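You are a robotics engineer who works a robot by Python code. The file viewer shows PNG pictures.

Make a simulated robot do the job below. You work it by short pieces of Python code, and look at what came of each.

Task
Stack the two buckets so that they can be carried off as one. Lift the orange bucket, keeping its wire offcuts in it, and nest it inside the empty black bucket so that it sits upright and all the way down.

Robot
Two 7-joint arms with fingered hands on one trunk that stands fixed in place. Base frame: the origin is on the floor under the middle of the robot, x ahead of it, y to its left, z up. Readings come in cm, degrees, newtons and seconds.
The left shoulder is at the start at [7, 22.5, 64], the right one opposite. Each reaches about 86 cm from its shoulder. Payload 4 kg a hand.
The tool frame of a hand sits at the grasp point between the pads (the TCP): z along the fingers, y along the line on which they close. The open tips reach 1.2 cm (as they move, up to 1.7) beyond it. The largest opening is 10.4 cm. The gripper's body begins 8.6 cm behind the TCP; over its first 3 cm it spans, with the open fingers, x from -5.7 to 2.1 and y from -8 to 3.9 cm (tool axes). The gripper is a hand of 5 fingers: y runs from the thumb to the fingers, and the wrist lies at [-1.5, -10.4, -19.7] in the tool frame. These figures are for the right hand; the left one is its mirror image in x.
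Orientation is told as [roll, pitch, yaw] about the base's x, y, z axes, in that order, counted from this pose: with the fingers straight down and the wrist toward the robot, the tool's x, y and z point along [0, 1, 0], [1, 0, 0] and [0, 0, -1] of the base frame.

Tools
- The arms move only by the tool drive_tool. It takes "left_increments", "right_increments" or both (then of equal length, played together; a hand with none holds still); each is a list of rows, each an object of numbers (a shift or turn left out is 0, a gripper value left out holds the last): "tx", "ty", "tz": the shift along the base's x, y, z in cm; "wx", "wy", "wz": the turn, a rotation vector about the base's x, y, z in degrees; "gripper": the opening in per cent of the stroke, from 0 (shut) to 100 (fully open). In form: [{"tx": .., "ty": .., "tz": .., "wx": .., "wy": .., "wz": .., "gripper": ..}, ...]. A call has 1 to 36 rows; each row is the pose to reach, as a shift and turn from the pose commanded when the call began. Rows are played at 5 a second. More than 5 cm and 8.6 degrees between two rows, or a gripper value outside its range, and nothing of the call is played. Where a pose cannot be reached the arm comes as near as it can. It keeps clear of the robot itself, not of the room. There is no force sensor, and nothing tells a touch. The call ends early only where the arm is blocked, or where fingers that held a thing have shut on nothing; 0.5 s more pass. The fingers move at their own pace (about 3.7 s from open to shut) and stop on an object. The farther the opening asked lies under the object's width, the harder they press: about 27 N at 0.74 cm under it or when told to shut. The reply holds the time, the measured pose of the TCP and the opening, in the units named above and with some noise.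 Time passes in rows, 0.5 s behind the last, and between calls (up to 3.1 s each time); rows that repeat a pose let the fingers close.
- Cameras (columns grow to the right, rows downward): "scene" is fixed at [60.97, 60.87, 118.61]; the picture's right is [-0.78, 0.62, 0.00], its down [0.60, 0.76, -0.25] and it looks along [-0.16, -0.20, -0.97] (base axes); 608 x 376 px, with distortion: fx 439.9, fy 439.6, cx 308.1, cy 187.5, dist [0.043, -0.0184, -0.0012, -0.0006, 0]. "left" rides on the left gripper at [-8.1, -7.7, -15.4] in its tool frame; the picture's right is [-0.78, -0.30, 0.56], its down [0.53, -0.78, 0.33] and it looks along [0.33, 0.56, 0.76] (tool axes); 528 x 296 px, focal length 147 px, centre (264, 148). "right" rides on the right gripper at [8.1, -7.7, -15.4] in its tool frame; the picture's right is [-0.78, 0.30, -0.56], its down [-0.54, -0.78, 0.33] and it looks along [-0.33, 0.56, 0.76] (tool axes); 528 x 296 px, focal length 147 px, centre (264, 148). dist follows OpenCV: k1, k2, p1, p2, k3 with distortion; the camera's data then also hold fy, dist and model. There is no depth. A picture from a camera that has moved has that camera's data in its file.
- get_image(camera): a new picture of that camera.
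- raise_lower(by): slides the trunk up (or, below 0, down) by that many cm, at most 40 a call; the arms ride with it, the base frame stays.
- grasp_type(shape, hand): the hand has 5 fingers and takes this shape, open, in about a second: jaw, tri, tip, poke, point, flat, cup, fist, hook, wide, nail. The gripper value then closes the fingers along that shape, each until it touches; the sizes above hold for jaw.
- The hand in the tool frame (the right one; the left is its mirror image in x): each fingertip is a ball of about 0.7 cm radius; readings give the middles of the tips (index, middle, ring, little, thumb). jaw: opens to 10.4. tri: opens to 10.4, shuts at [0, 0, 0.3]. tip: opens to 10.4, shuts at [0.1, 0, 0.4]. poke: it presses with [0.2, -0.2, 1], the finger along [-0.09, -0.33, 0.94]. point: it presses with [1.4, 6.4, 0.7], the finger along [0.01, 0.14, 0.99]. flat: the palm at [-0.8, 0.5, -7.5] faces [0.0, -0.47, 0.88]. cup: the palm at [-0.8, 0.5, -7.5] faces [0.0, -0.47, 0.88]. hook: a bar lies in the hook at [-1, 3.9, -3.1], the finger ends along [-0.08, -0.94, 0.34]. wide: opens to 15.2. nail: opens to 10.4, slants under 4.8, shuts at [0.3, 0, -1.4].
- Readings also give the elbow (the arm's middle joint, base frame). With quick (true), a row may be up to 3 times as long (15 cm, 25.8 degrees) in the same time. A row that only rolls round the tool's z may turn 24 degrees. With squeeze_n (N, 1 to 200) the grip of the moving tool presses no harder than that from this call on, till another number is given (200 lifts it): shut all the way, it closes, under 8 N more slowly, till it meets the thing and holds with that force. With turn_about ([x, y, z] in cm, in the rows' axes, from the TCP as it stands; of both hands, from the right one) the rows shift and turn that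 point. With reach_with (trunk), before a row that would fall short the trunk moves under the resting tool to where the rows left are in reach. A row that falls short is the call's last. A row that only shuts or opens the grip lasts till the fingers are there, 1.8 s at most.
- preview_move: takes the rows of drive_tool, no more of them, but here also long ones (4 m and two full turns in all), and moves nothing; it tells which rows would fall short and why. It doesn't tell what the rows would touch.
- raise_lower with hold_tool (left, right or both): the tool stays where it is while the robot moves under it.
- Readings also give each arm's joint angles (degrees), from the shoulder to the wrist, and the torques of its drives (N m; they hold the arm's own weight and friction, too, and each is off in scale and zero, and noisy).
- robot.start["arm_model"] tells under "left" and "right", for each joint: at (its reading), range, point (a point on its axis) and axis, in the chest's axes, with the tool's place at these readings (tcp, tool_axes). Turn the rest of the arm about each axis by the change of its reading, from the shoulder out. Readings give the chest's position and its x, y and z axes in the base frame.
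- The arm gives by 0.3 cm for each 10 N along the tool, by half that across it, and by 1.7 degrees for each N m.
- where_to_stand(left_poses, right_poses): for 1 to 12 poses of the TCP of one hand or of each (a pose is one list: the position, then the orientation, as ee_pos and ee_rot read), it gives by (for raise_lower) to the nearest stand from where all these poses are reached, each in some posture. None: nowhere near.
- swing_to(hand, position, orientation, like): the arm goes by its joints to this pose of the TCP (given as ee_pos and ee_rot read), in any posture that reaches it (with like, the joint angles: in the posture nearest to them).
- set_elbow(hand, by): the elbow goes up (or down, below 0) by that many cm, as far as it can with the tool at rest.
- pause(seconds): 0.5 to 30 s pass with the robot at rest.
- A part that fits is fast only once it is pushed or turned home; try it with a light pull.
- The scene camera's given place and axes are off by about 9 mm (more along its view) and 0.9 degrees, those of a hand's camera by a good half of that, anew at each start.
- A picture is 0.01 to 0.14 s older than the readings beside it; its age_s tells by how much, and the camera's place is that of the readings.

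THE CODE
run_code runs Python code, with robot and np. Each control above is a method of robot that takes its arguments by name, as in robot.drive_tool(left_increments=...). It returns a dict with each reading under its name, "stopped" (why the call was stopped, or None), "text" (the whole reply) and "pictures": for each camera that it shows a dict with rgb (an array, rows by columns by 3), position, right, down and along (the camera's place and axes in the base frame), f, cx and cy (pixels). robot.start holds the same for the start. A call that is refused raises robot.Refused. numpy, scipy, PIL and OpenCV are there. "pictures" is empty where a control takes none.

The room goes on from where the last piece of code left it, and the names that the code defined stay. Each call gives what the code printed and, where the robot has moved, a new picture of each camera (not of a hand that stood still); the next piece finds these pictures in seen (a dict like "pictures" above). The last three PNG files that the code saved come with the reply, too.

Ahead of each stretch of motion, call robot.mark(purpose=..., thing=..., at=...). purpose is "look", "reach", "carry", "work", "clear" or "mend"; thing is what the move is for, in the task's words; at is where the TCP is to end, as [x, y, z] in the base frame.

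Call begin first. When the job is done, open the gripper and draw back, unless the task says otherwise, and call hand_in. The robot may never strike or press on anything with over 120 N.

Request:
begin()

```text
The code runs in /workdir/runs/start0.
t: 0.0
left_ee_pos: [36.9, 48.61, 42.39]
left_ee_rot: [0.0, 0.0, 0.0]
left_grip_width: 10.32
left_shape: jaw
left_fingertips: [[-0.67, 5.81, 0.31], [1.12, 5.97, 0.43], [2.82, 6.0, -0.03], [4.29, 5.66, -1.95], [-0.04, -5.91, 0.16]]
left_joint angles: [-10.8, 43.2, 47.7, 123.5, 60.0, -98.0, -4.1]
left_joint torques: [4.22, 14.09, 4.61, 4.07, -0.05, 0.67, -0.06]
left_elbow: [4.06, 46.32, 41.13]
right_ee_pos: [54.83, 7.3, 46.74]
right_ee_rot: [0.0, 0.0, 0.0]
right_grip_width: 10.39
right_shape: jaw
right_fingertips: [[0.57, 5.84, 0.32], [-1.12, 5.88, 0.43], [-2.81, 5.96, 0.06], [-4.39, 5.68, -1.95], [-0.04, -5.89, 0.25]]
right_joint angles: [101.7, 7.2, -98.7, 93.1, -116.1, 80.4, -90.0]
right_joint torques: [18.06, 1.09, 7.99, -2.57, -0.74, 0.01, 0.03]
right_elbow: [39.5, -24.74, 70.5]
trunk travel left (down, up): [-13.5, 80.5]
chest position: [0.1, -0.03, 63.91]
chest axes: [[1.0, 0.0004, -0.0001], [-0.0004, 1.0, -0.0002], [0.0001, 0.0002, 1.0]]
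at 0 s; pictures: scene, right, left
```

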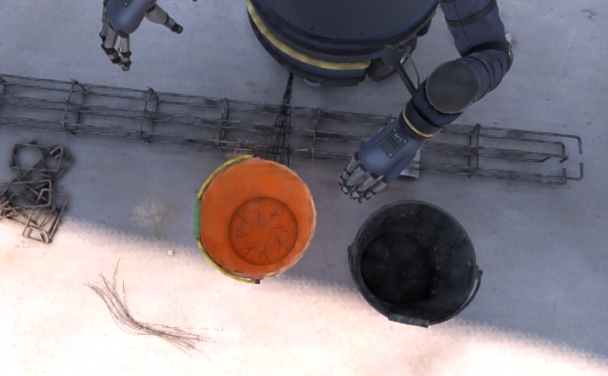

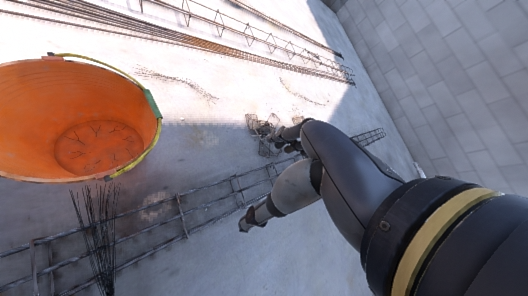

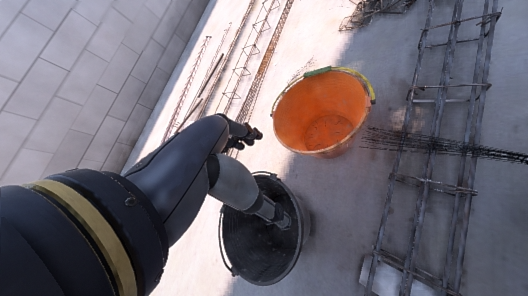

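```python
from PIL import Image
import cv2, json
S=robot.start
print(S.keys())
P=S['pictures']
for k,p in P.items():
    print(k,{a:(b if a!='rgb' else b.shape) for a,b in p.items()})
print(S['arm_model'])
def up(p,box,sc,name):
    im=Image.fromarray(p['rgb']).crop(box)
    im=im.resize((im.width*sc,im.height*sc),Image.BICUBIC); im.save(name)
up(P['scene'],(170,120,510,350),4,'a.png')
up(P['right'],(0,30,200,210),6,'b.png')
up(P['left'],(200,50,400,296),5,'c.png')
```

```text
dict_keys(['stopped', 'text', 't', 'left_ee_pos', 'left_ee_rot', 'left_grip_width', 'left_shape', 'left_fingertips', 'left_joint angles', 'left_joint torques', 'left_elbow', 'right_ee_pos', 'right_ee_rot', 'right_grip_width', 'right_shape', 'right_fingertips', 'right_joint angles', 'right_joint torques', 'right_elbow', 'trunk travel left (down, up)', 'chest position', 'chest axes', 'pictures', 'arm_model'])
scene {'position': array([ 60.97,  60.87, 118.61]), 'right': array([-0.7807,  0.6249,  0.    ]), 'down': array([ 0.6048,  0.7555, -0.2519]), 'along': array([-0.1574, -0.1966, -0.9678]), 'f': 439.9, 'cx': 308.1, 'cy': 187.5, 'fy': 439.6, 'dist': array([ 0.043 , -0.0184, -0.0012, -0.0006,  0.    ]), 'model': 'radial', 'age_s': 0.092, 'rgb': (376, 608, 3)}
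right {'position': array([47.1 , 15.48, 62.28]), 'right': array([ 0.2974, -0.775 ,  0.5576]), 'down': array([-0.7764, -0.5362, -0.3313]), 'along': array([ 0.5557, -0.3345, -0.7611]), 'f': 147.2, 'cx': 264.0, 'cy': 148.0, 'age_s': 0.039, 'rgb': (296, 528, 3)}
left {'position': array([29.31, 40.51, 57.84]), 'right': array([-0.2969, -0.7771, -0.555 ]), 'down': array([-0.7769,  0.5345, -0.3329]), 'along': array([ 0.5553,  0.3323, -0.7624]), 'f': 147.2, 'cx': 264.0, 'cy': 148.0, 'age_s': 0.038, 'rgb': (296, 528, 3)}
{'left': {'at': [-10.8, 43.24, 47.75, 123.54, 60.03, -98.0, -4.09], 'range': [[-66.0, 170.0], [-23.0, 147.0], [-147.0, 147.0], [2.0, 144.0], [-164.0, 164.0], [-115.0, 115.0], [-172.0, 172.0]], 'point': [[6.99, 15.49, 0.01], [6.99, 22.49, 0.01], [5.64, 29.27, -7.07], [4.0, 46.18, -22.85], [11.6, 48.62, -16.64], [26.47, 50.11, -1.76], [29.78, 50.11, -6.15]], 'axis': [[0.0, -1.0, -0.0002], [0.9823, 0.0, -0.1872], [0.1364, -0.6852, 0.7155], [0.6409, -0.4897, -0.5912], [-0.705, -0.0709, -0.7056], [0.0571, -0.9974, 0.0432], [-0.6018, 0.0001, 0.7986]], 'slides': [False, False, False, False, False, False, False], 'tcp': [36.91, 48.61, -21.49], 'tool_axes': [[-0.0001, 1.0, -0.0002], [1.0, 0.0001, 0.0], [0.0, -0.0002, -1.0]]}, 'right': {'at': [101.68, 7.24, -98.73, 93.1, -116.11, 80.36, -89.95], 'range': [[-66.0, 170.0], [-23.0, 147.0], [-147.0, 147.0], [2.0, 144.0], [-164.0, 164.0], [-115.0, 115.0], [-172.0, 172.0]], 'point': [[6.99, -15.51, 0.0], [6.99, -22.51, 0.0], [16.61, -23.76, 1.99], [39.36, -24.71, 6.39], [42.3, -15.08, 5.45], [44.41, 5.71, 2.62], [47.72, 5.71, -1.77]], 'axis': [[0.0, -1.0, -0.0002], [0.2026, 0.0002, -0.9793], [0.9715, -0.1261, 0.2009], [-0.1815, 0.1505, 0.9718], [0.0999, 0.9859, -0.134], [-0.7986, -0.0008, -0.6018], [0.6018, 0.0004, -0.7986]], 'slides':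 [False, False, False, False, False, False, False], 'tcp': [54.85, 7.21, -17.1], 'tool_axes': [[-0.0002, 1.0, 0.0003], [1.0, 0.0002, 0.0], [0.0, 0.0003, -1.0]]}}
at 0 s; pictures: a.png, b.png, c.png
```

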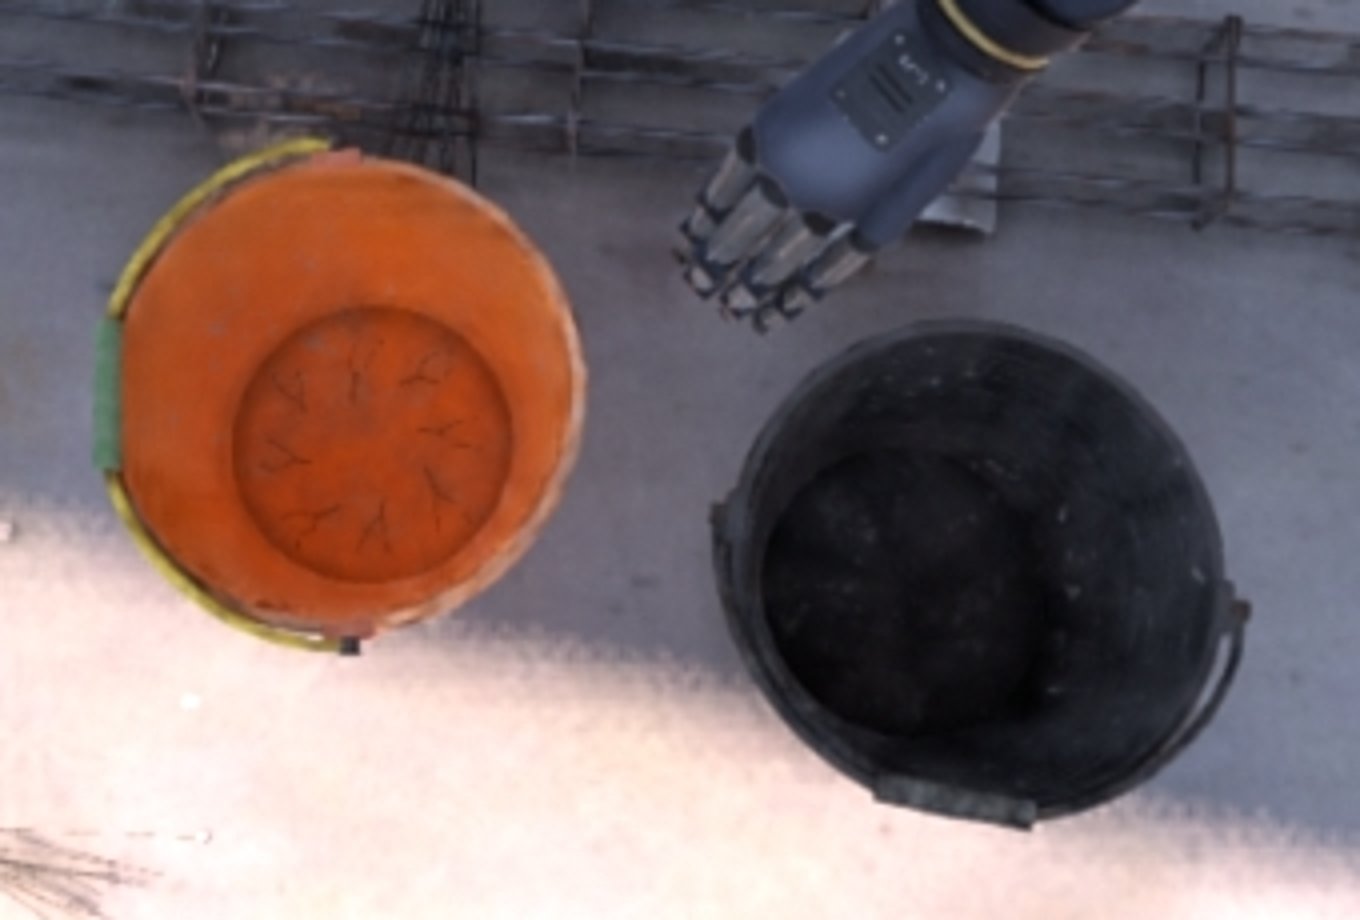

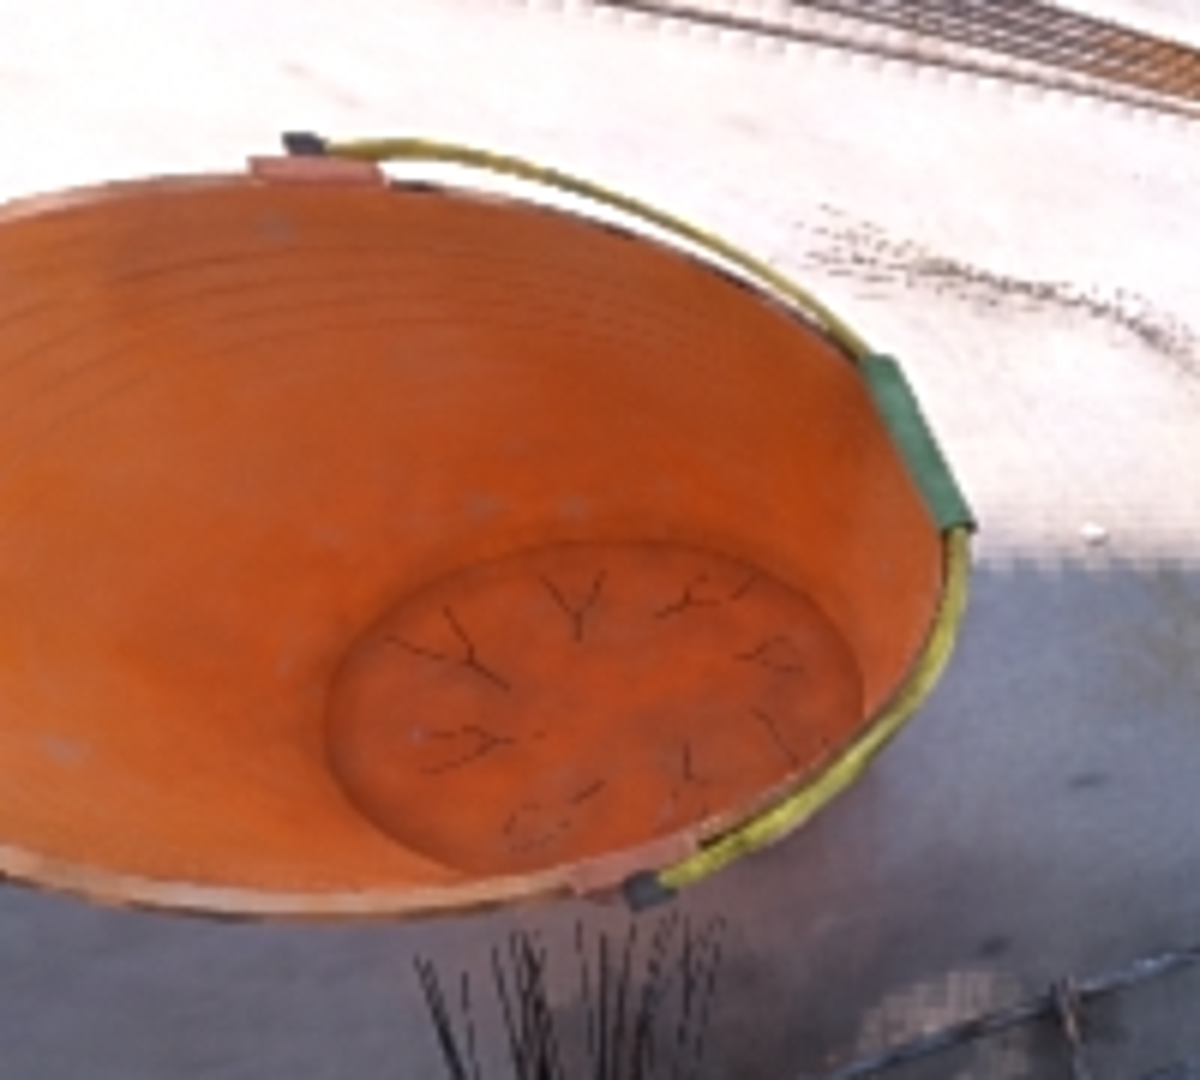

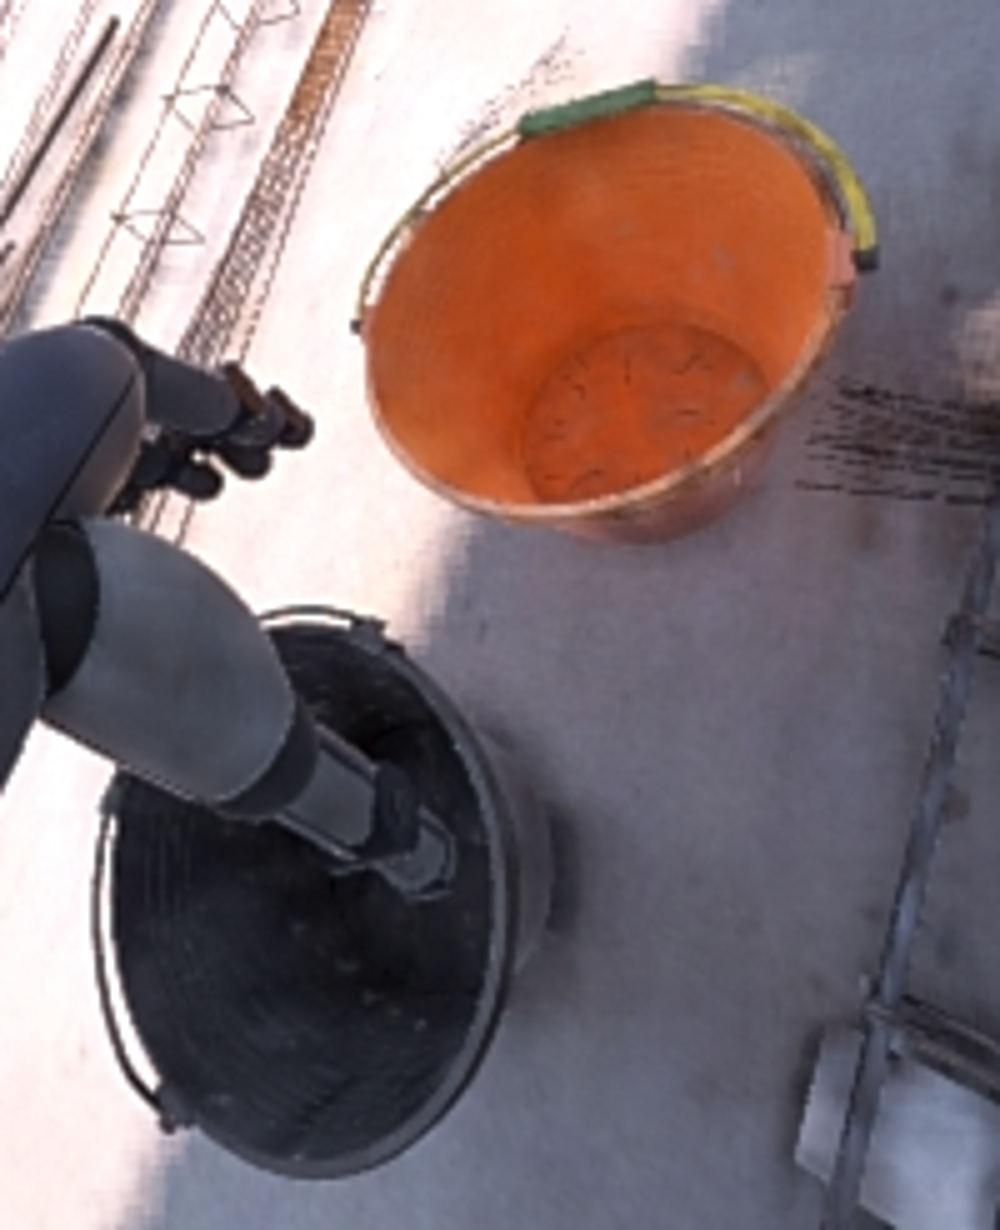

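```python
from scipy.optimize import least_squares
from scipy.spatial.transform import Rotation as Rot
def ray(p,uv):
    uv=np.atleast_2d(np.array(uv,float))
    if 'dist' in p:
        K=np.array([[p['f'],0,p['cx']],[0,p['fy'],p['cy']],[0,0,1]])
        n=cv2.undistortPoints(uv.reshape(-1,1,2),K,np.array(p['dist'])).reshape(-1,2)
    else:
        n=(uv-[p['cx'],p['cy']])/p['f']
    d=n[:,:1]*p['right']+n[:,1:]*p['down']+p['along']
    return d/np.linalg.norm(d,axis=1,keepdims=True)
def proj(p,X):
    X=np.atleast_2d(np.array(X,float))-p['position']
    z=X@p['along']; x=X@p['right']/z; y=X@p['down']/z
    if 'dist' in p:
        k1,k2,p1,p2,k3=p['dist']; r2=x*x+y*y; s=1+k1*r2+k2*r2**2+k3*r2**3
        x,y=x*s+2*p1*x*y+p2*(r2+2*x*x), y*s+p1*(r2+2*y*y)+2*p2*x*y
    return np.c_[x*p['f']+p['cx'],y*p.get('fy',p['f'])+p['cy']]
def onz(p,uv,z):
    d=ray(p,uv); t=(z-p['position'][2])/d[:,2]
    return p['position']+d*t[:,None]
def tri(obs):
    A=np.zeros((3,3));b=np.zeros(3)
    for p,uv in obs:
        d=ray(p,uv)[0];M=np.eye(3)-np.outer(d,d);A+=M;b+=M@p['position']
    X=np.linalg.solve(A,b)
    return X.round(2),[np.round(proj(p,X)[0]-np.ravel(uv),1) for p,uv in obs]
def cS(q): return np.array(q,float)/4+[170,120]-0.5
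def cR(q): return np.array(q,float)/6+[0,30]-0.5
def cL(q): return np.array(q,float)/5+[200,50]-0.5
s,r,l=P['scene'],P['right'],P['left']
print('far pivot',tri([(s,cS((349,646))),(r,cR((303,143))),(l,cL((357,326)))]))
print('near pivot',tri([(r,cR((645,892))),(l,cL((866,259)))]))
print('near lug',tri([(s,cS((337,160))),(r,cR((632,866))),(l,cL((842,258)))]))
print('grip end far',tri([(s,cS((106,468))),(r,cR((878,358))),(l,cL((521,127)))]))
print('grip end near',tri([(s,cS((109,321))),(r,cR((957,527))),(l,cL((655,91)))]))
print('black pivot 1',tri([(s,cS((718,513))),(l,cL((372,627)))]))
print('black pivot 2',tri([(s,cS((1241,609))),(l,cL((168,1122)))]))
oS=cS([(400,162),(470,190),(530,245),(570,320),(585,390),(572,470),(535,540),(480,592),(420,622),(250,610),(180,560),(130,490),(135,300),(190,225),(260,180)])
oR=cR([(0,208),(100,183),(200,173),(450,188),(600,222),(750,285),(850,355),(940,600),(880,715),(780,800),(500,910),(350,920),(200,915),(80,897),(0,878)])
oL=cL([(365,370),(385,440),(440,495),(520,522),(600,518),(700,480),(780,410),(830,335),(835,195),(790,135),(720,103),(460,175),(400,245),(372,300)])
bS=cS([(960,318),(1060,342),(1140,400),(1200,485),(1224,570),(1205,680),(1150,765),(1080,805),(800,720),(755,640),(735,540),(745,460),(795,385),(870,335)])
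bL=cL([(310,622),(400,650),(460,720),(500,810),(515,900),(505,1000),(465,1090),(400,1155),(330,1178),(260,1168),(200,1125),(140,1020),(115,920),(118,810)])
def fit(sets,x0):
    def res(x):
        return np.concatenate([np.linalg.norm(onz(p,uv,x[2])[:,:2]-x[:2],axis=1)-x[3] for p,uv in sets])
    o=least_squares(res,x0); return o.x.round(2),np.round(o.fun.std(),2)
print('orange rim',fit([(s,oS),(r,oR),(l,oL)],[58,40,25,13]))
print('orange rim hand',fit([(r,oR),(l,oL)],[58,40,25,13]))
print('black rim',fit([(s,bS),(l,bL)],[38,68,25,13]))
obS=cS([(372,306),(450,328),(500,385),(513,440),(490,520),(440,566),(370,583),(290,555),(243,495),(233,440),(255,368),(310,320)])
obR=cR([(325,720),(360,640),(450,575),(600,540),(750,565),(840,635),(862,700),(350,795),(430,860)])
obL=cL([(525,440),(545,380),(600,335),(660,322),(720,338),(765,385),(535,490)])
print('orange bottom',fit([(s,obS),(r,obR),(l,obL)],[58,40,1,9]))
for z in (22,24,26,28):
    for nm,p,uv in (('oS',s,oS),('oR',r,oR),('oL',l,oL),('bS',s,bS),('bL',l,bL)):
        Q=onz(p,uv,z)[:,:2]
        o=least_squares(lambda x:np.linalg.norm(Q-x[:2],axis=1)-x[2],[*Q.mean(0),13])
        print(z,nm,o.x.round(2),o.fun.std().round(2))
```

```text
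far pivot (array([66.63, 50.14, 20.59]), [array([ 0.3, -1.8]), array([ 3.5, -0. ]), array([-1. ,  1.1])])
near pivot (array([49.34, 26.45, 21.27]), [array([-0. ,  0.4]), array([-0.3, -0.1])])
near lug (array([50.31, 27.34, 20.66]), [array([ 0.4, -2.3]), array([ 2.3, -1.2]), array([-2.1,  1.5])])
grip end far (array([71.16, 34.16, 21.53]), [array([ 0.6, -1.9]), array([2.2, 0.2]), array([-1.5,  1.3])])
grip end near (array([66.22, 27.5 , 21.58]), [array([ 0.8, -1.6]), array([1.9, 0.1]), array([-1.7,  1.2])])
black pivot 1 (array([46.58, 57.3 , 19.87]), [array([-0.7, -0.1]), array([-0.2,  0.5])])
black pivot 2 (array([27.43, 79.32, 19.9 ]), [array([ 0.1, -0. ]), array([ 0. , -0.1])])
orange rim (array([58.06, 38.42, 20.41, 13.58]), np.float64(0.47))
orange rim hand (array([57.2 , 37.88, 21.85, 13.19]), np.float64(0.23))
black rim (array([36.91, 68.2 , 19.43, 13.79]), np.float64(0.31))
orange bottom (array([58.34, 38.32,  0.88,  9.39]), np.float64(0.4))
22 oS [58.35 39.33 13.23] 0.17
22 oR [57.19 37.73 12.97] 0.13
22 oL [57.15 37.9  13.31] 0.16
22 bS [37.42 68.14 13.28] 0.23
22 bL [36.62 66.24 13.07] 0.16
24 oS [58.41 39.77 12.95] 0.17
24 oR [56.68 36.62 12.33] 0.13
24 oL [55.6  38.04 12.57] 0.15
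24 bS [37.91 67.99 13.  ] 0.22
24 bL [36.21 64.8  12.34] 0.15
26 oS [58.46 40.22 12.68] 0.16
26 oR [56.18 35.52 11.68] 0.12
26 oL [54.04 38.19 11.82] 0.14
26 bS [38.39 67.84 12.73] 0.22
26 bL [35.8  63.37 11.62] 0.14
28 oS [58.52 40.67 12.4 ] 0.16
28 oR [55.68 34.42 11.04] 0.11
28 oL [52.49 38.34 11.08] 0.13
28 bS [38.88 67.69 12.45] 0.22
28 bL [35.4  61.93 10.89] 0.13
at 0 s; pictures: none, as the robot has not moved
```

```python
from PIL import ImageDraw
R0=np.array([[0,1,0],[1,0,0],[0,0,-1.]]).T
def Rtool(rpy): return Rot.from_euler('xyz',rpy,degrees=True).as_matrix()@R0
def tips(st,h): return np.array(st[h+'_ee_pos'])+np.array(st[h+'_fingertips'])@Rtool(st[h+'_ee_rot']).T
def avg(cam,n=8):
    ps=[robot.get_image(camera=cam)['pictures'][cam] for _ in range(n)]
    p=dict(ps[-1]); p['rgb']=np.mean([q['rgb'].astype(float) for q in ps],0).round().astype(np.uint8)
    for k in('position','right','down','along'): p[k]=np.mean([q[k] for q in ps],0)
    return p
def show(p,box,sc,name,pts=(),curves=(),gamma=1):
    a=(255*(p['rgb']/255.)**gamma).astype(np.uint8)
    im=Image.fromarray(a).crop(box); im=im.resize((im.width*sc,im.height*sc),Image.BICUBIC)
    d=ImageDraw.Draw(im)
    for X in pts:
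        u,v=(proj(p,X)[0]+.5-box[:2])*sc; d.ellipse([u-3,v-3,u+3,v+3],outline=(0,255,0))
    for C in curves:
        for u,v in (proj(p,C)+.5-box[:2])*sc: d.ellipse([u-1,v-1,u+1,v+1],fill=(0,255,255))
    im.save(name)
s0,r0,l0=avg('scene'),avg('right'),avg('left')
show(s0,(325,130,495,340),6,'a.png',pts=tips(S,'left'),gamma=.6)
show(s0,(80,0,200,90),8,'b.png',pts=tips(S,'right'),gamma=.7)
show(l0,(205,100,335,296),6,'c.png',pts=tips(S,'left'),gamma=.6)
```

```text
at 0 s; pictures: a.png, b.png, c.png
```

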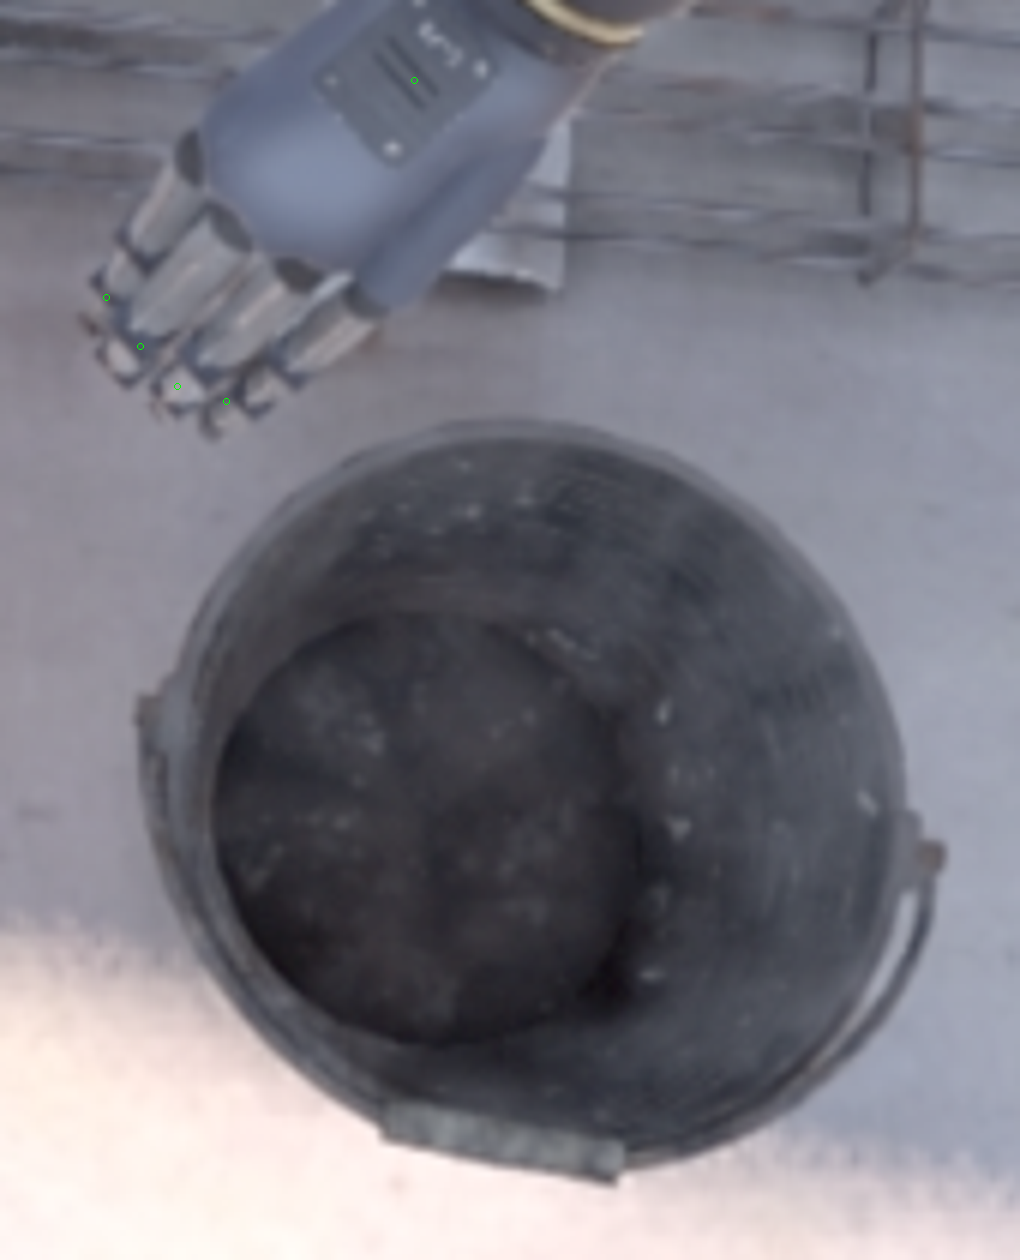

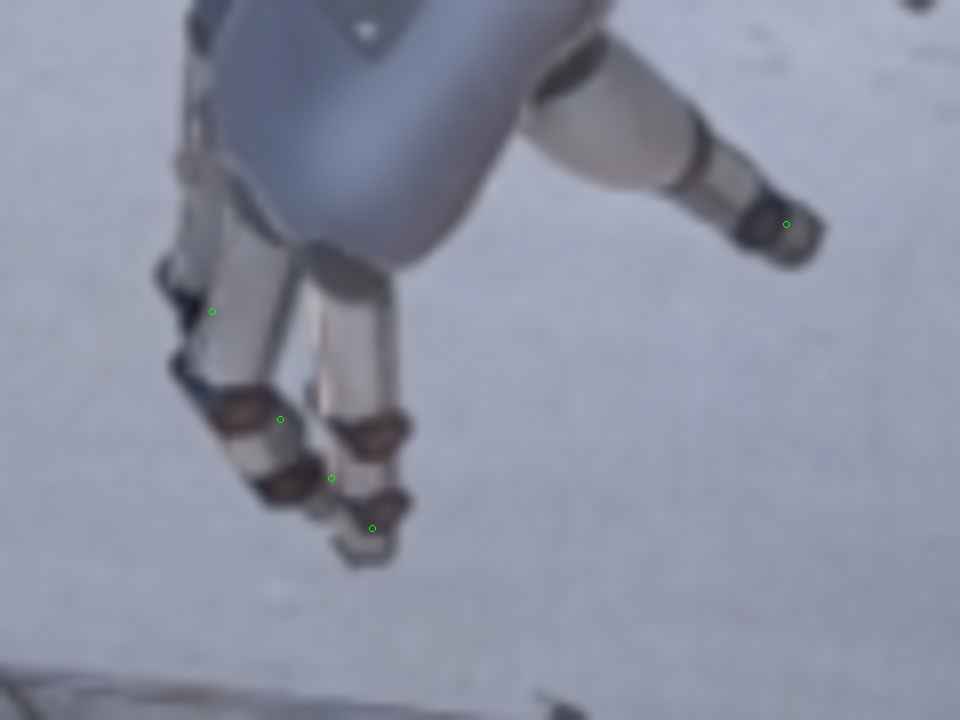

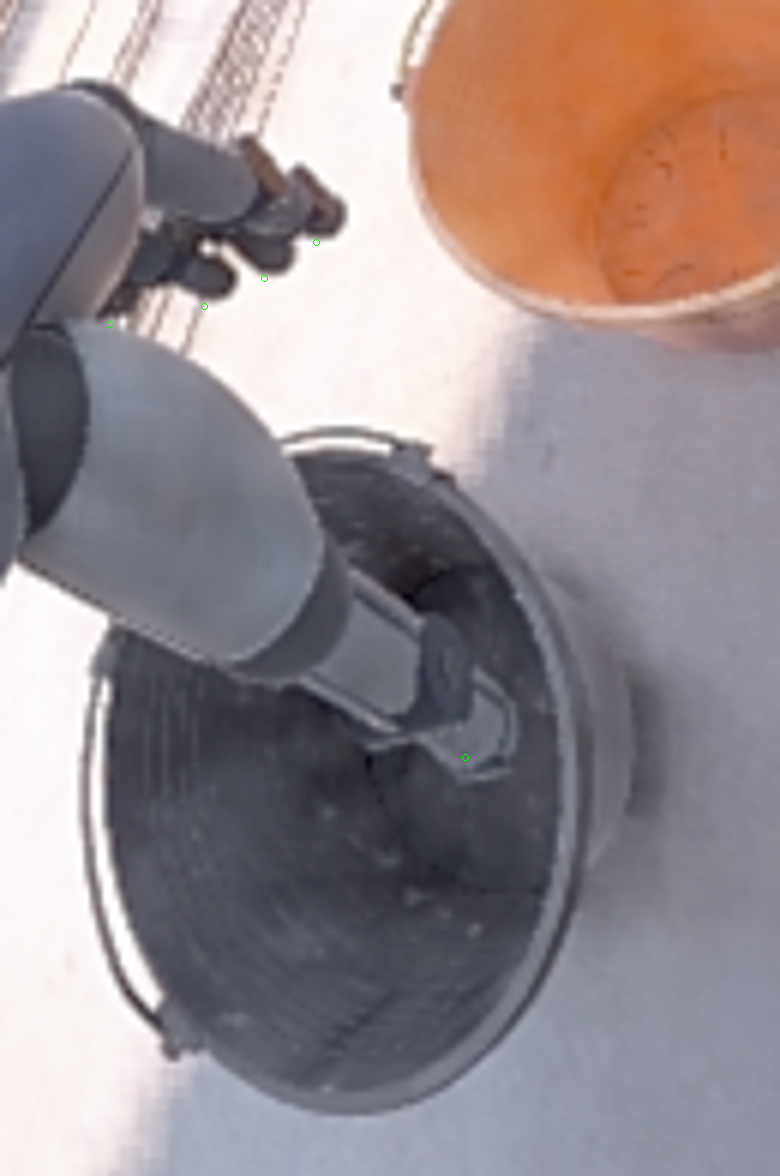

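```python
def corr(p,e):
    q=dict(p); B=np.c_[p['right'],p['down'],p['along']]
    B2=B@Rot.from_rotvec(np.radians(e[3:6])).as_matrix()
    q['position']=p['position']+B@e[:3]; q['right'],q['down'],q['along']=B2.T
    return q
def cc(q,box,sc): return np.array(q,float)/sc+box[:2]-0.5
tl=tips(S,'left'); tr=tips(S,'right')
known=[('l',tl[[0,1,2,4]],cc([(323,216),(271,251),(211,277),(474,732)],(205,100),6)),
       ('s',tr[[0,4]],cc([(365,538),(792,236)],(80,0),8))]
feats=[[('s',cS((349,646))),('r',cR((303,143))),('l',cL((357,326)))],
[('r',cR((645,892))),('l',cL((866,259)))],
[('s',cS((337,160))),('r',cR((632,866))),('l',cL((842,258)))],
[('s',cS((106,468))),('r',cR((878,358))),('l',cL((521,127)))],
[('s',cS((109,321))),('r',cR((957,527))),('l',cL((655,91)))],
[('s',cS((718,513))),('l',cL((372,627)))],
[('s',cS((1241,609))),('l',cL((168,1122)))]]
bbS=cc([(430,612),(540,645),(615,730),(640,830),(610,940),(530,1020),(430,1045),(320,1010),(240,925),(214,820),(245,720),(325,642)],(325,130),6)
base={'s':s0,'r':r0,'l':l0}
F0=np.array([tri([(base[k],uv) for k,uv in f])[0] for f in feats])
def circ(c,z,rad,n=360):
    a=np.linspace(0,2*np.pi,n,endpoint=False); return np.c_[c[0]+rad*np.cos(a),c[1]+rad*np.sin(a),np.full(n,z)]
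def cres(p,uv,c,z,rad):
    Q=onz(p,uv,z); d=Q[:,:2]-c; n=np.linalg.norm(d,axis=1)
    Qc=np.c_[c+d/n[:,None]*rad,Q[:,2]]
    t=proj(p,Qc+0.05*np.c_[-d[:,1]/n,d[:,0]/n,0*n])-proj(p,Qc); t/=np.linalg.norm(t,axis=1,keepdims=True)
    e=proj(p,Qc)-uv
    return e[:,0]*t[:,1]-e[:,1]*t[:,0]
def res(x):
    C={'s':corr(s0,x[0:6]),'r':corr(r0,x[6:12]),'l':corr(l0,x[12:18])}
    oc,bc,H,Rr,Hb,Rb,rb,rbb=x[18:20],x[20:22],*x[22:28]
    F=x[28:].reshape(-1,3)
    o=[x[0:3]/[.5,.5,.9],x[3:6]/.55,x[6:9]/.35,x[9:12]/.35,x[12:15]/.35,x[15:18]/.35]
    for k,X,uv in known: o.append((proj(C[k],X)-uv).ravel()/1.2)
    for X,f in zip(F,feats):
        for k,uv in f: o.append((proj(C[k],X)[0]-uv)/.6)
    for k,uv in(('s',oS),('r',oR),('l',oL)): o.append(cres(C[k],uv,oc,H,Rr)/.9)
    for k,uv in(('s',bS),('l',bL)): o.append(cres(C[k],uv,bc,Hb,Rb)/.9)
    for k,uv in(('s',obS),('r',obR),('l',obL)): o.append(cres(C[k],uv,oc,.5,rb)/.6)
    o.append(cres(C['s'],bbS,bc,.5,rbb)/.8)
    return np.concatenate(o)
x0=np.r_[np.zeros(18),58,38,37,68,21,13.4,21,13.4,9.4,9.4,F0.ravel()]
o=least_squares(res,x0,loss='soft_l1'); X=o.x
sd=np.sqrt(np.diag(np.linalg.inv(o.jac.T@o.jac)))
print(X[:18].reshape(3,6).round(2)); print(X[18:28].round(2),sd[18:28].round(2)); print(X[28:].reshape(-1,3).round(2)); print(o.fun.std())
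show(corr(r0,X[6:12]),(0,30,330,250),4,'b.png',pts=tr,curves=[circ(X[18:20],X[22],X[23],90),circ(X[18:20],.5,X[26],60)],gamma=.8)
show(corr(l0,X[12:18]),(205,55,385,296),5,'c.png',pts=tl,curves=[circ(X[18:20],X[22],X[23],90),circ(X[18:20],0,X[26]+.2,60),circ(X[20:22],X[24],X[25],90),circ(X[20:22],0,X[27]+.2,60)],gamma=.7)
show(corr(s0,X[0:6]),(180,140,500,340),4,'a.png',curves=[circ(X[18:20],X[22],X[23],90),circ(X[18:20],.5,X[26],60),circ(X[20:22],X[24],X[25],90),circ(X[20:22],.5,X[27],60)],gamma=.7)
```

```text
[[-0.74 -0.09 -0.11  0.27  0.72 -0.45]
 [ 0.28  0.07  0.25 -0.26 -0.44  0.08]
 [-0.17  0.29  0.13 -0.9  -0.02 -0.1 ]]
[57.64 38.64 36.01 68.25 19.98 13.63 19.95 13.72  9.37  9.4 ] [0.2  0.18 0.27 0.28 0.19 0.08 0.38 0.12 0.05 0.08]
[[66.16 50.42 20.32]
 [49.36 26.74 19.97]
 [49.93 27.49 20.24]
 [70.83 34.43 21.08]
 [65.94 27.71 21.12]
 [45.67 57.39 20.44]
 [26.53 79.16 20.6 ]]
0.8024996634498582
at 0 s; pictures: b.png, c.png, a.png
```

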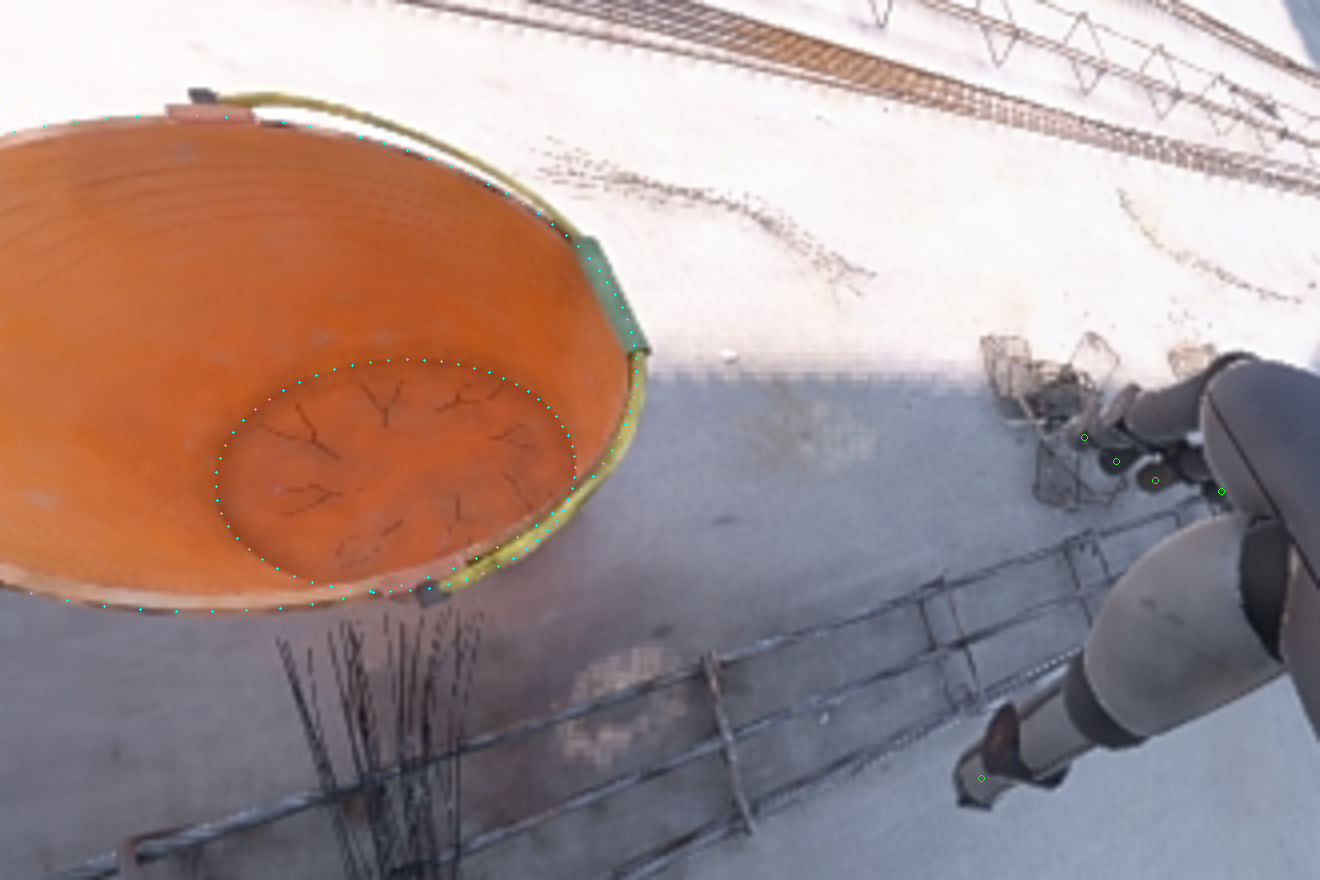

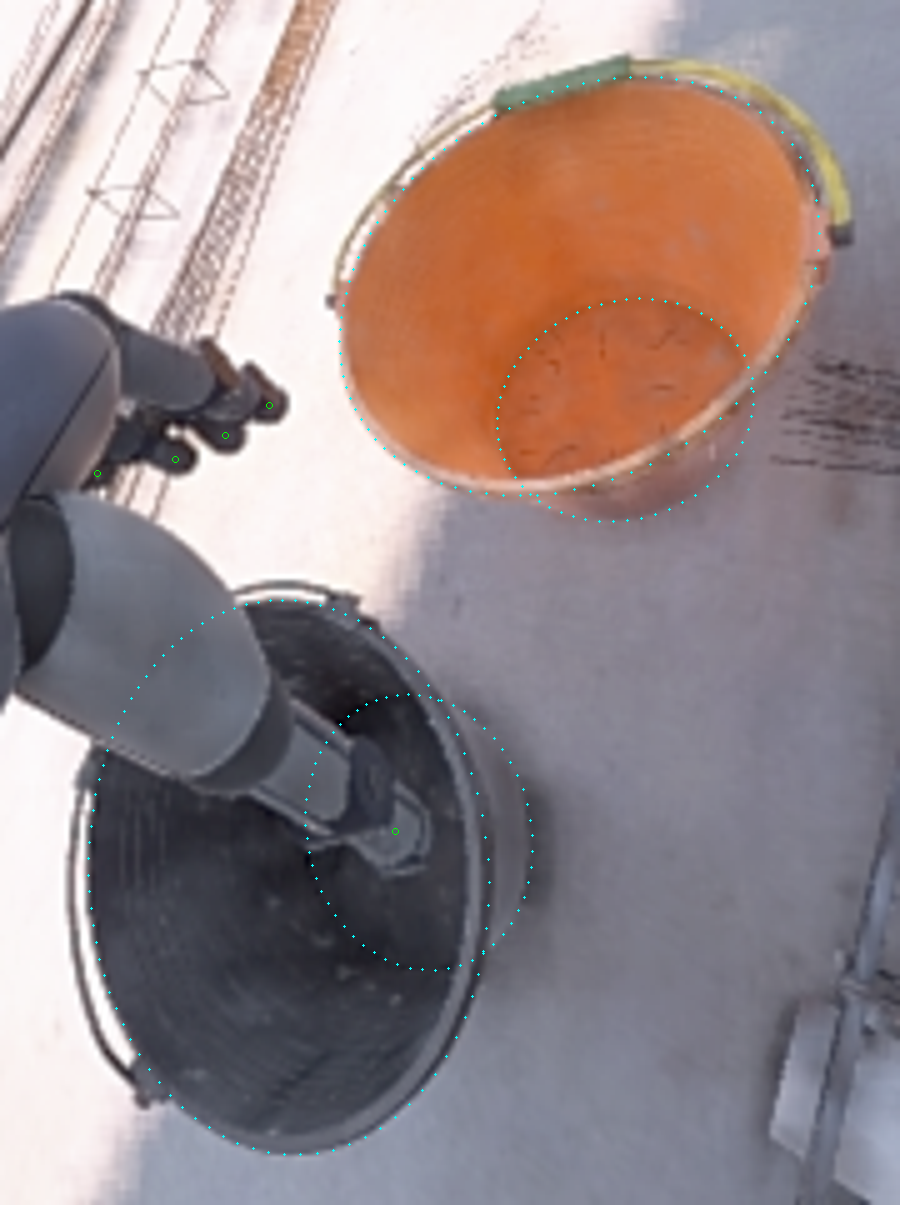

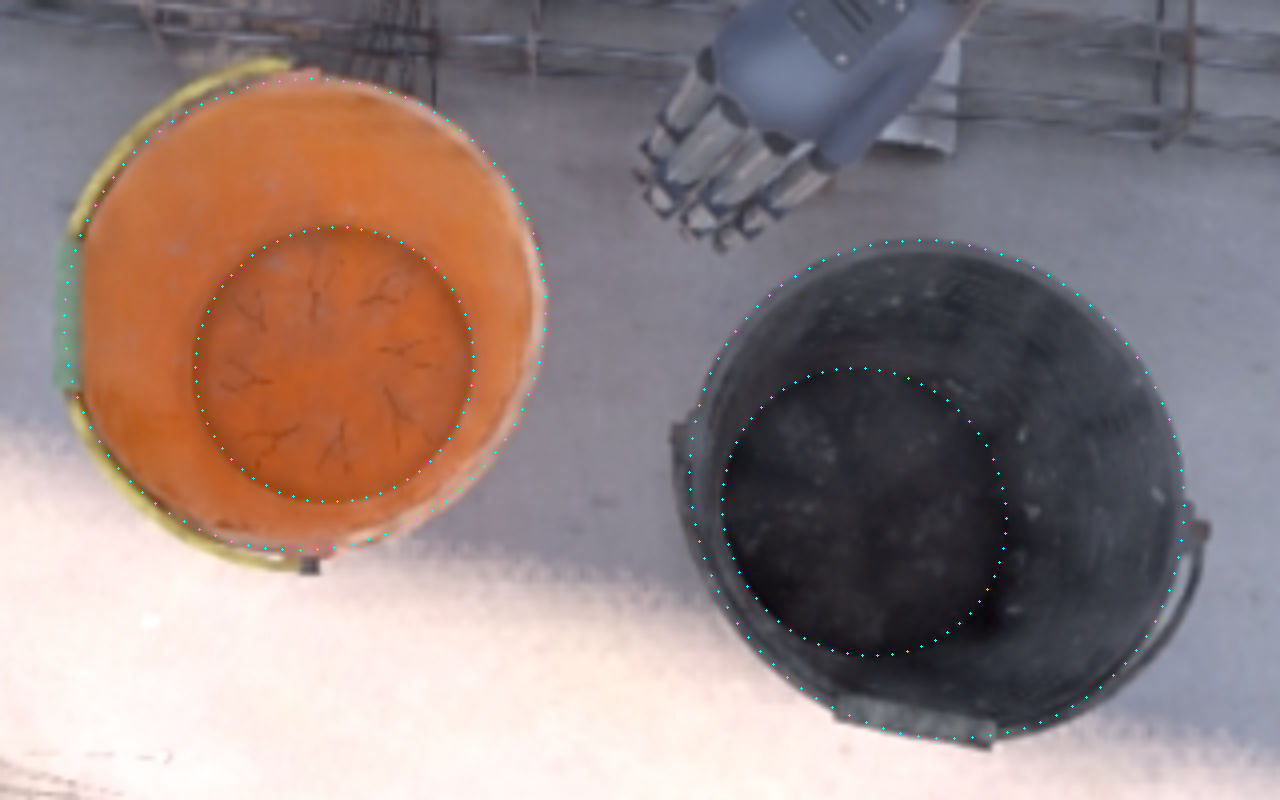

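```python
Es,Er,El=X[0:6],X[6:12],X[12:18]
OC,BC=X[18:20].copy(),X[20:22].copy()
def totool(p,st,h,mirror=False):
    R=Rtool(st[h+'_ee_rot']); q=dict(p); M=np.diag([-1,1,1]) if mirror else np.eye(3)
    q['position']=M@R.T@(p['position']-st[h+'_ee_pos'])
    for k in('right','down','along'): q[k]=M@R.T@p[k]
    return q
sR=totool(corr(s0,Es),S,'right',True); sL=totool(corr(s0,Es),S,'left'); lL=totool(corr(l0,El),S,'left')
for nm,a,b,c in (('MCP',(350,270),(120,135),(192,150)),('PIP',(360,432),(250,190),(138,240)),('DIP',(365,505),(303,203),(108,282)),('tip',(365,538),(323,216),None),
                 ('thMCP',(565,75),(40,430),None),('thPIP',(695,160),(300,630),None),('thDIP',(760,220),(420,690),None),('thtip',(792,236),(474,732),None)):
    ob=[(sR,cc(a,(80,0),8)),(lL,cc(b,(205,100),6))]
    if c: ob.append((sL,cc(c,(325,130),6)))
    print(nm,tri(ob))
def rows(cur_p,cur_R,poses):
    out=[]
    for p,R,g in poses:
        d=np.array(p)-cur_p; w=np.degrees(Rot.from_matrix(R@cur_R.T).as_rotvec())
        row=dict(tx=d[0],ty=d[1],tz=d[2],wx=w[0],wy=w[1],wz=w[2]); row={k:float(v) for k,v in row.items()}
        if g is not None: row['gripper']=float(g)
        out.append(row)
    return out
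cp,cRm=np.array(S['left_ee_pos']),Rtool(S['left_ee_rot'])
for pit in(-25,-40):
    ps=[([43,38.6,28],Rtool([0,pit,0]),None),([45,38.6,18],Rtool([0,pit,0]),None),([45,38.6,45],Rtool([0,pit,0]),None),([26.4,60.2,45],Rtool([0,pit,40]),None),([26.4,60.2,21],Rtool([0,pit,40]),None)]
    print(robot.preview_move(left_increments=rows(cp,cRm,ps))['text'])
```

```text
MCP (array([-1.37,  2.83, -7.72]), [array([1.1, 0.7]), array([-1.8, -0.1]), array([-0.2,  0.3])])
PIP (array([-1.04,  4.48, -3.33]), [array([ 0.6, -0.6]), array([ 0.3, -0.6]), array([-0.3,  0.6])])
DIP (array([-0.98,  5.36, -1.1 ]), [array([ 0.5, -0.3]), array([ 0.1, -0.4]), array([-0.1,  0.4])])
tip (array([-0.64,  5.88,  0.34]), [array([0.1, 0.1]), array([-0.1,  0. ])])
thMCP (array([-1.38, -2.84, -9.59]), [array([-0.3, -0.6]), array([ 1.7, -0.7])])
thPIP (array([-0.73, -4.55, -4.82]), [array([-0.9, -1.1]), array([ 2.6, -0.4])])
thDIP (array([-0.31, -5.35, -1.42]), [array([-1. , -0.6]), array([2. , 0.3])])
thtip (array([-0.05, -6.  ,  0.18]), [array([-0.3, -0.1]), array([0.6, 0.2])])
every row is in reach
left fingertips at the last pose, as now bent (base frame): [[30.9, 63.2, 23.2], [29.9, 64.6, 23.2], [28.8, 65.8, 23.6], [27.0, 66.3, 25.2], [22.4, 56.8, 18.4]]
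every row is in reach
left fingertips at the last pose, as now bent (base frame): [[30.4, 62.7, 24.6], [29.4, 64.1, 24.5], [28.1, 65.3, 24.9], [26.1, 65.5, 26.2], [23.1, 57.4, 17.1]]
at 0 s; pictures: scene
```

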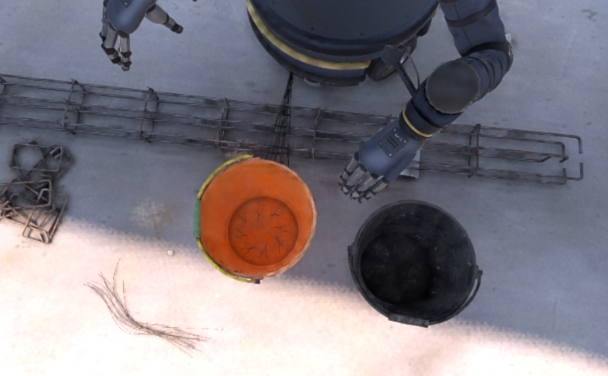

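```python
print('wire bundle end',tri([(corr(l0,El),(360,147)),(corr(r0,Er),(70,190))]))
def ease(n):
    t=np.arange(1,n+1)/n; return (1-np.cos(np.pi*t))/2
cmd={'p':np.array([36.9,48.6,42.4]),'R':Rtool([0,0,0])}
def go(poses,**kw):
    st=robot.drive_tool(left_increments=rows(cmd['p'],cmd['R'],poses),**kw)
    cmd['p'],cmd['R']=np.array(poses[-1][0],float),poses[-1][1]
    print('stopped',st['stopped']); print('\n'.join(x for x in st['text'].split('\n') if not x.startswith('right')))
    return st
def bez(P,t):
    P=[np.array(p,float) for p in P]
    while len(P)>1: P=[a+(b-a)*t for a,b in zip(P,P[1:])]
    return P[0]
PIT=-27
pre=np.array([43.2,37.6,24.5])
robot.mark(purpose='reach',thing='orange bucket',at=[45.0,37.6,17.8])
st1=go([(bez([cmd['p'],[41.2,37.6,33],pre],t),Rtool([0,PIT*t,0]),100-50*t) for t in ease(10)])
l1=avg('left',4)
show(corr(l1,El),(180,0,480,296),4,'c.png',pts=tips(st1,'left'),curves=[circ(OC,20.0,13.65,120),circ(OC,20.3,12.85,120),circ(OC,0,9.6,60)],gamma=.8)
```

```text
wire bundle end (array([44.86, 33.46,  8.44]), [array([-0.4, -0.1]), array([-0. ,  0.5])])
stopped None
t: 2.5
left_ee_pos: [43.3, 37.47, 24.56]
left_ee_rot: [0.3, -26.9, -0.1]
left_grip_width: 4.4
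left_shape: jaw
left_fingertips: [[-0.59, 2.69, 0.29], [1.14, 3.18, 0.33], [2.64, 3.37, 0.0], [4.27, 3.67, -1.17], [-0.04, -2.49, 0.17]]
left_joint angles: [-24.9, 13.2, 24.1, 118.8, 42.1, -37.9, -22.9]
left_joint torques: [1.87, 6.31, 2.52, 9.79, 0.07, 0.87, -0.02]
left_elbow: [-4.8, 30.66, 34.45]
left joints allow a turn about the tool's z of: [270.0, -20.0]
trunk travel left (down, up): [-13.5, 80.5]
chest position: [0.1, -0.03, 63.92]
chest axes: [[1.0, 0.0, -0.0001], [0.0, 1.0, -0.0001], [0.0001, 0.0001, 1.0]]
at 3 s; pictures: scene, left, c.png
```

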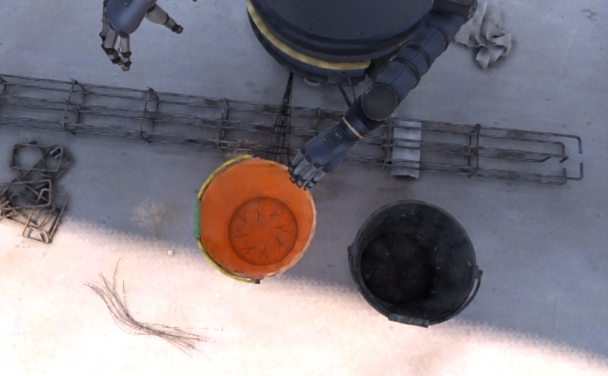

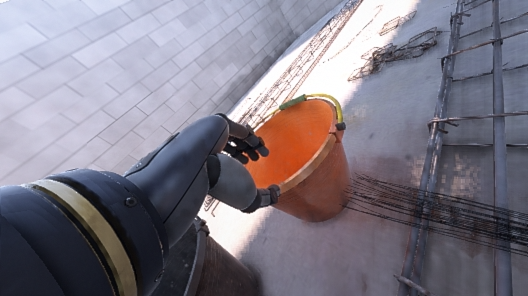

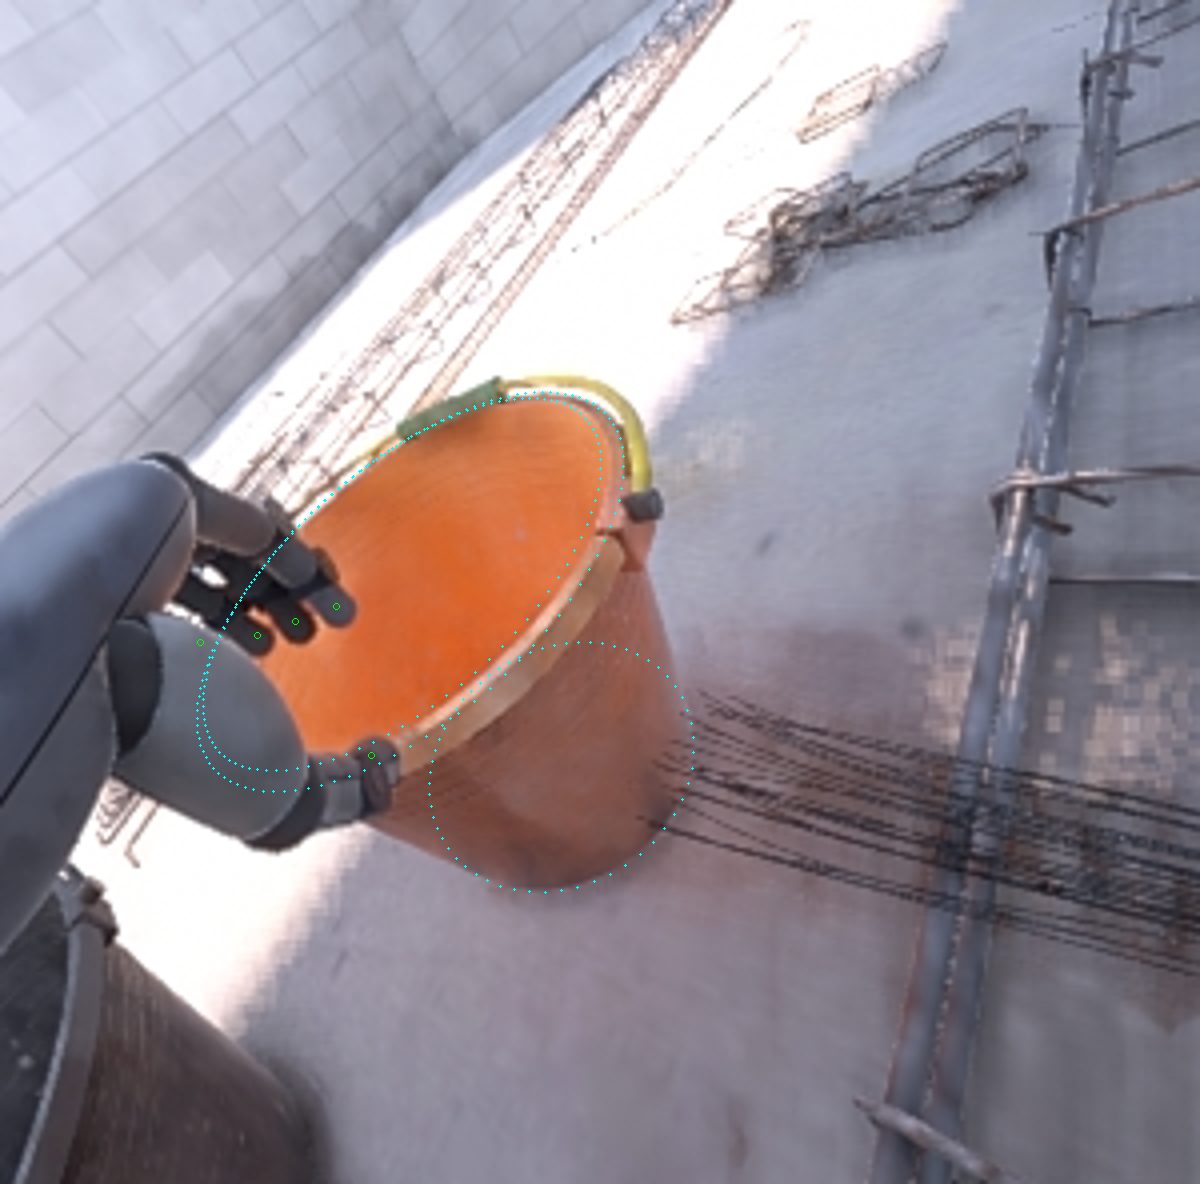

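```python
G=np.array([45.0,37.6,17.6]); RG=Rtool([0,PIT,0])
robot.mark(purpose='reach',thing='orange bucket',at=G.tolist())
p0=cmd['p'].copy()
ps=[(p0+(G-p0)*t,RG,50) for t in ease(5)]+[(G,RG,0)]
st2=go(ps)
l2=avg('left',4)
show(corr(l2,El),(190,80,400,250),6,'c.png',pts=tips(st2,'left'),curves=[circ(OC,20.0,13.65,120),circ(OC,18.7,13.65,120),circ(OC,0,9.6,60)],gamma=.8)
```

```text
stopped None
t: 6.3
left_ee_pos: [45.0, 37.48, 17.65]
left_ee_rot: [0.3, -26.8, -0.1]
left_grip_width: 0.01
left_shape: jaw
left_fingertips: [[-0.68, 0.97, 0.48], [1.25, 0.77, 0.34], [2.78, 1.16, -0.09], [4.22, 1.8, -1.18], [-0.09, -0.44, 0.24]]
left_joint angles: [-22.3, 15.1, 17.7, 105.0, 46.1, -26.3, -29.2]
left_joint torques: [2.27, 6.79, 3.09, 9.07, 0.17, 0.93, -0.08]
left_elbow: [-3.29, 31.7, 33.94]
left joints allow a turn about the tool's z of: [290.0, -10.0]
trunk travel left (down, up): [-13.5, 80.5]
chest position: [0.1, -0.03, 63.91]
chest axes: [[1.0, 0.0, -0.0002], [0.0, 1.0, -0.0002], [0.0002, 0.0002, 1.0]]
at 6 s; pictures: scene, left, c.png
```

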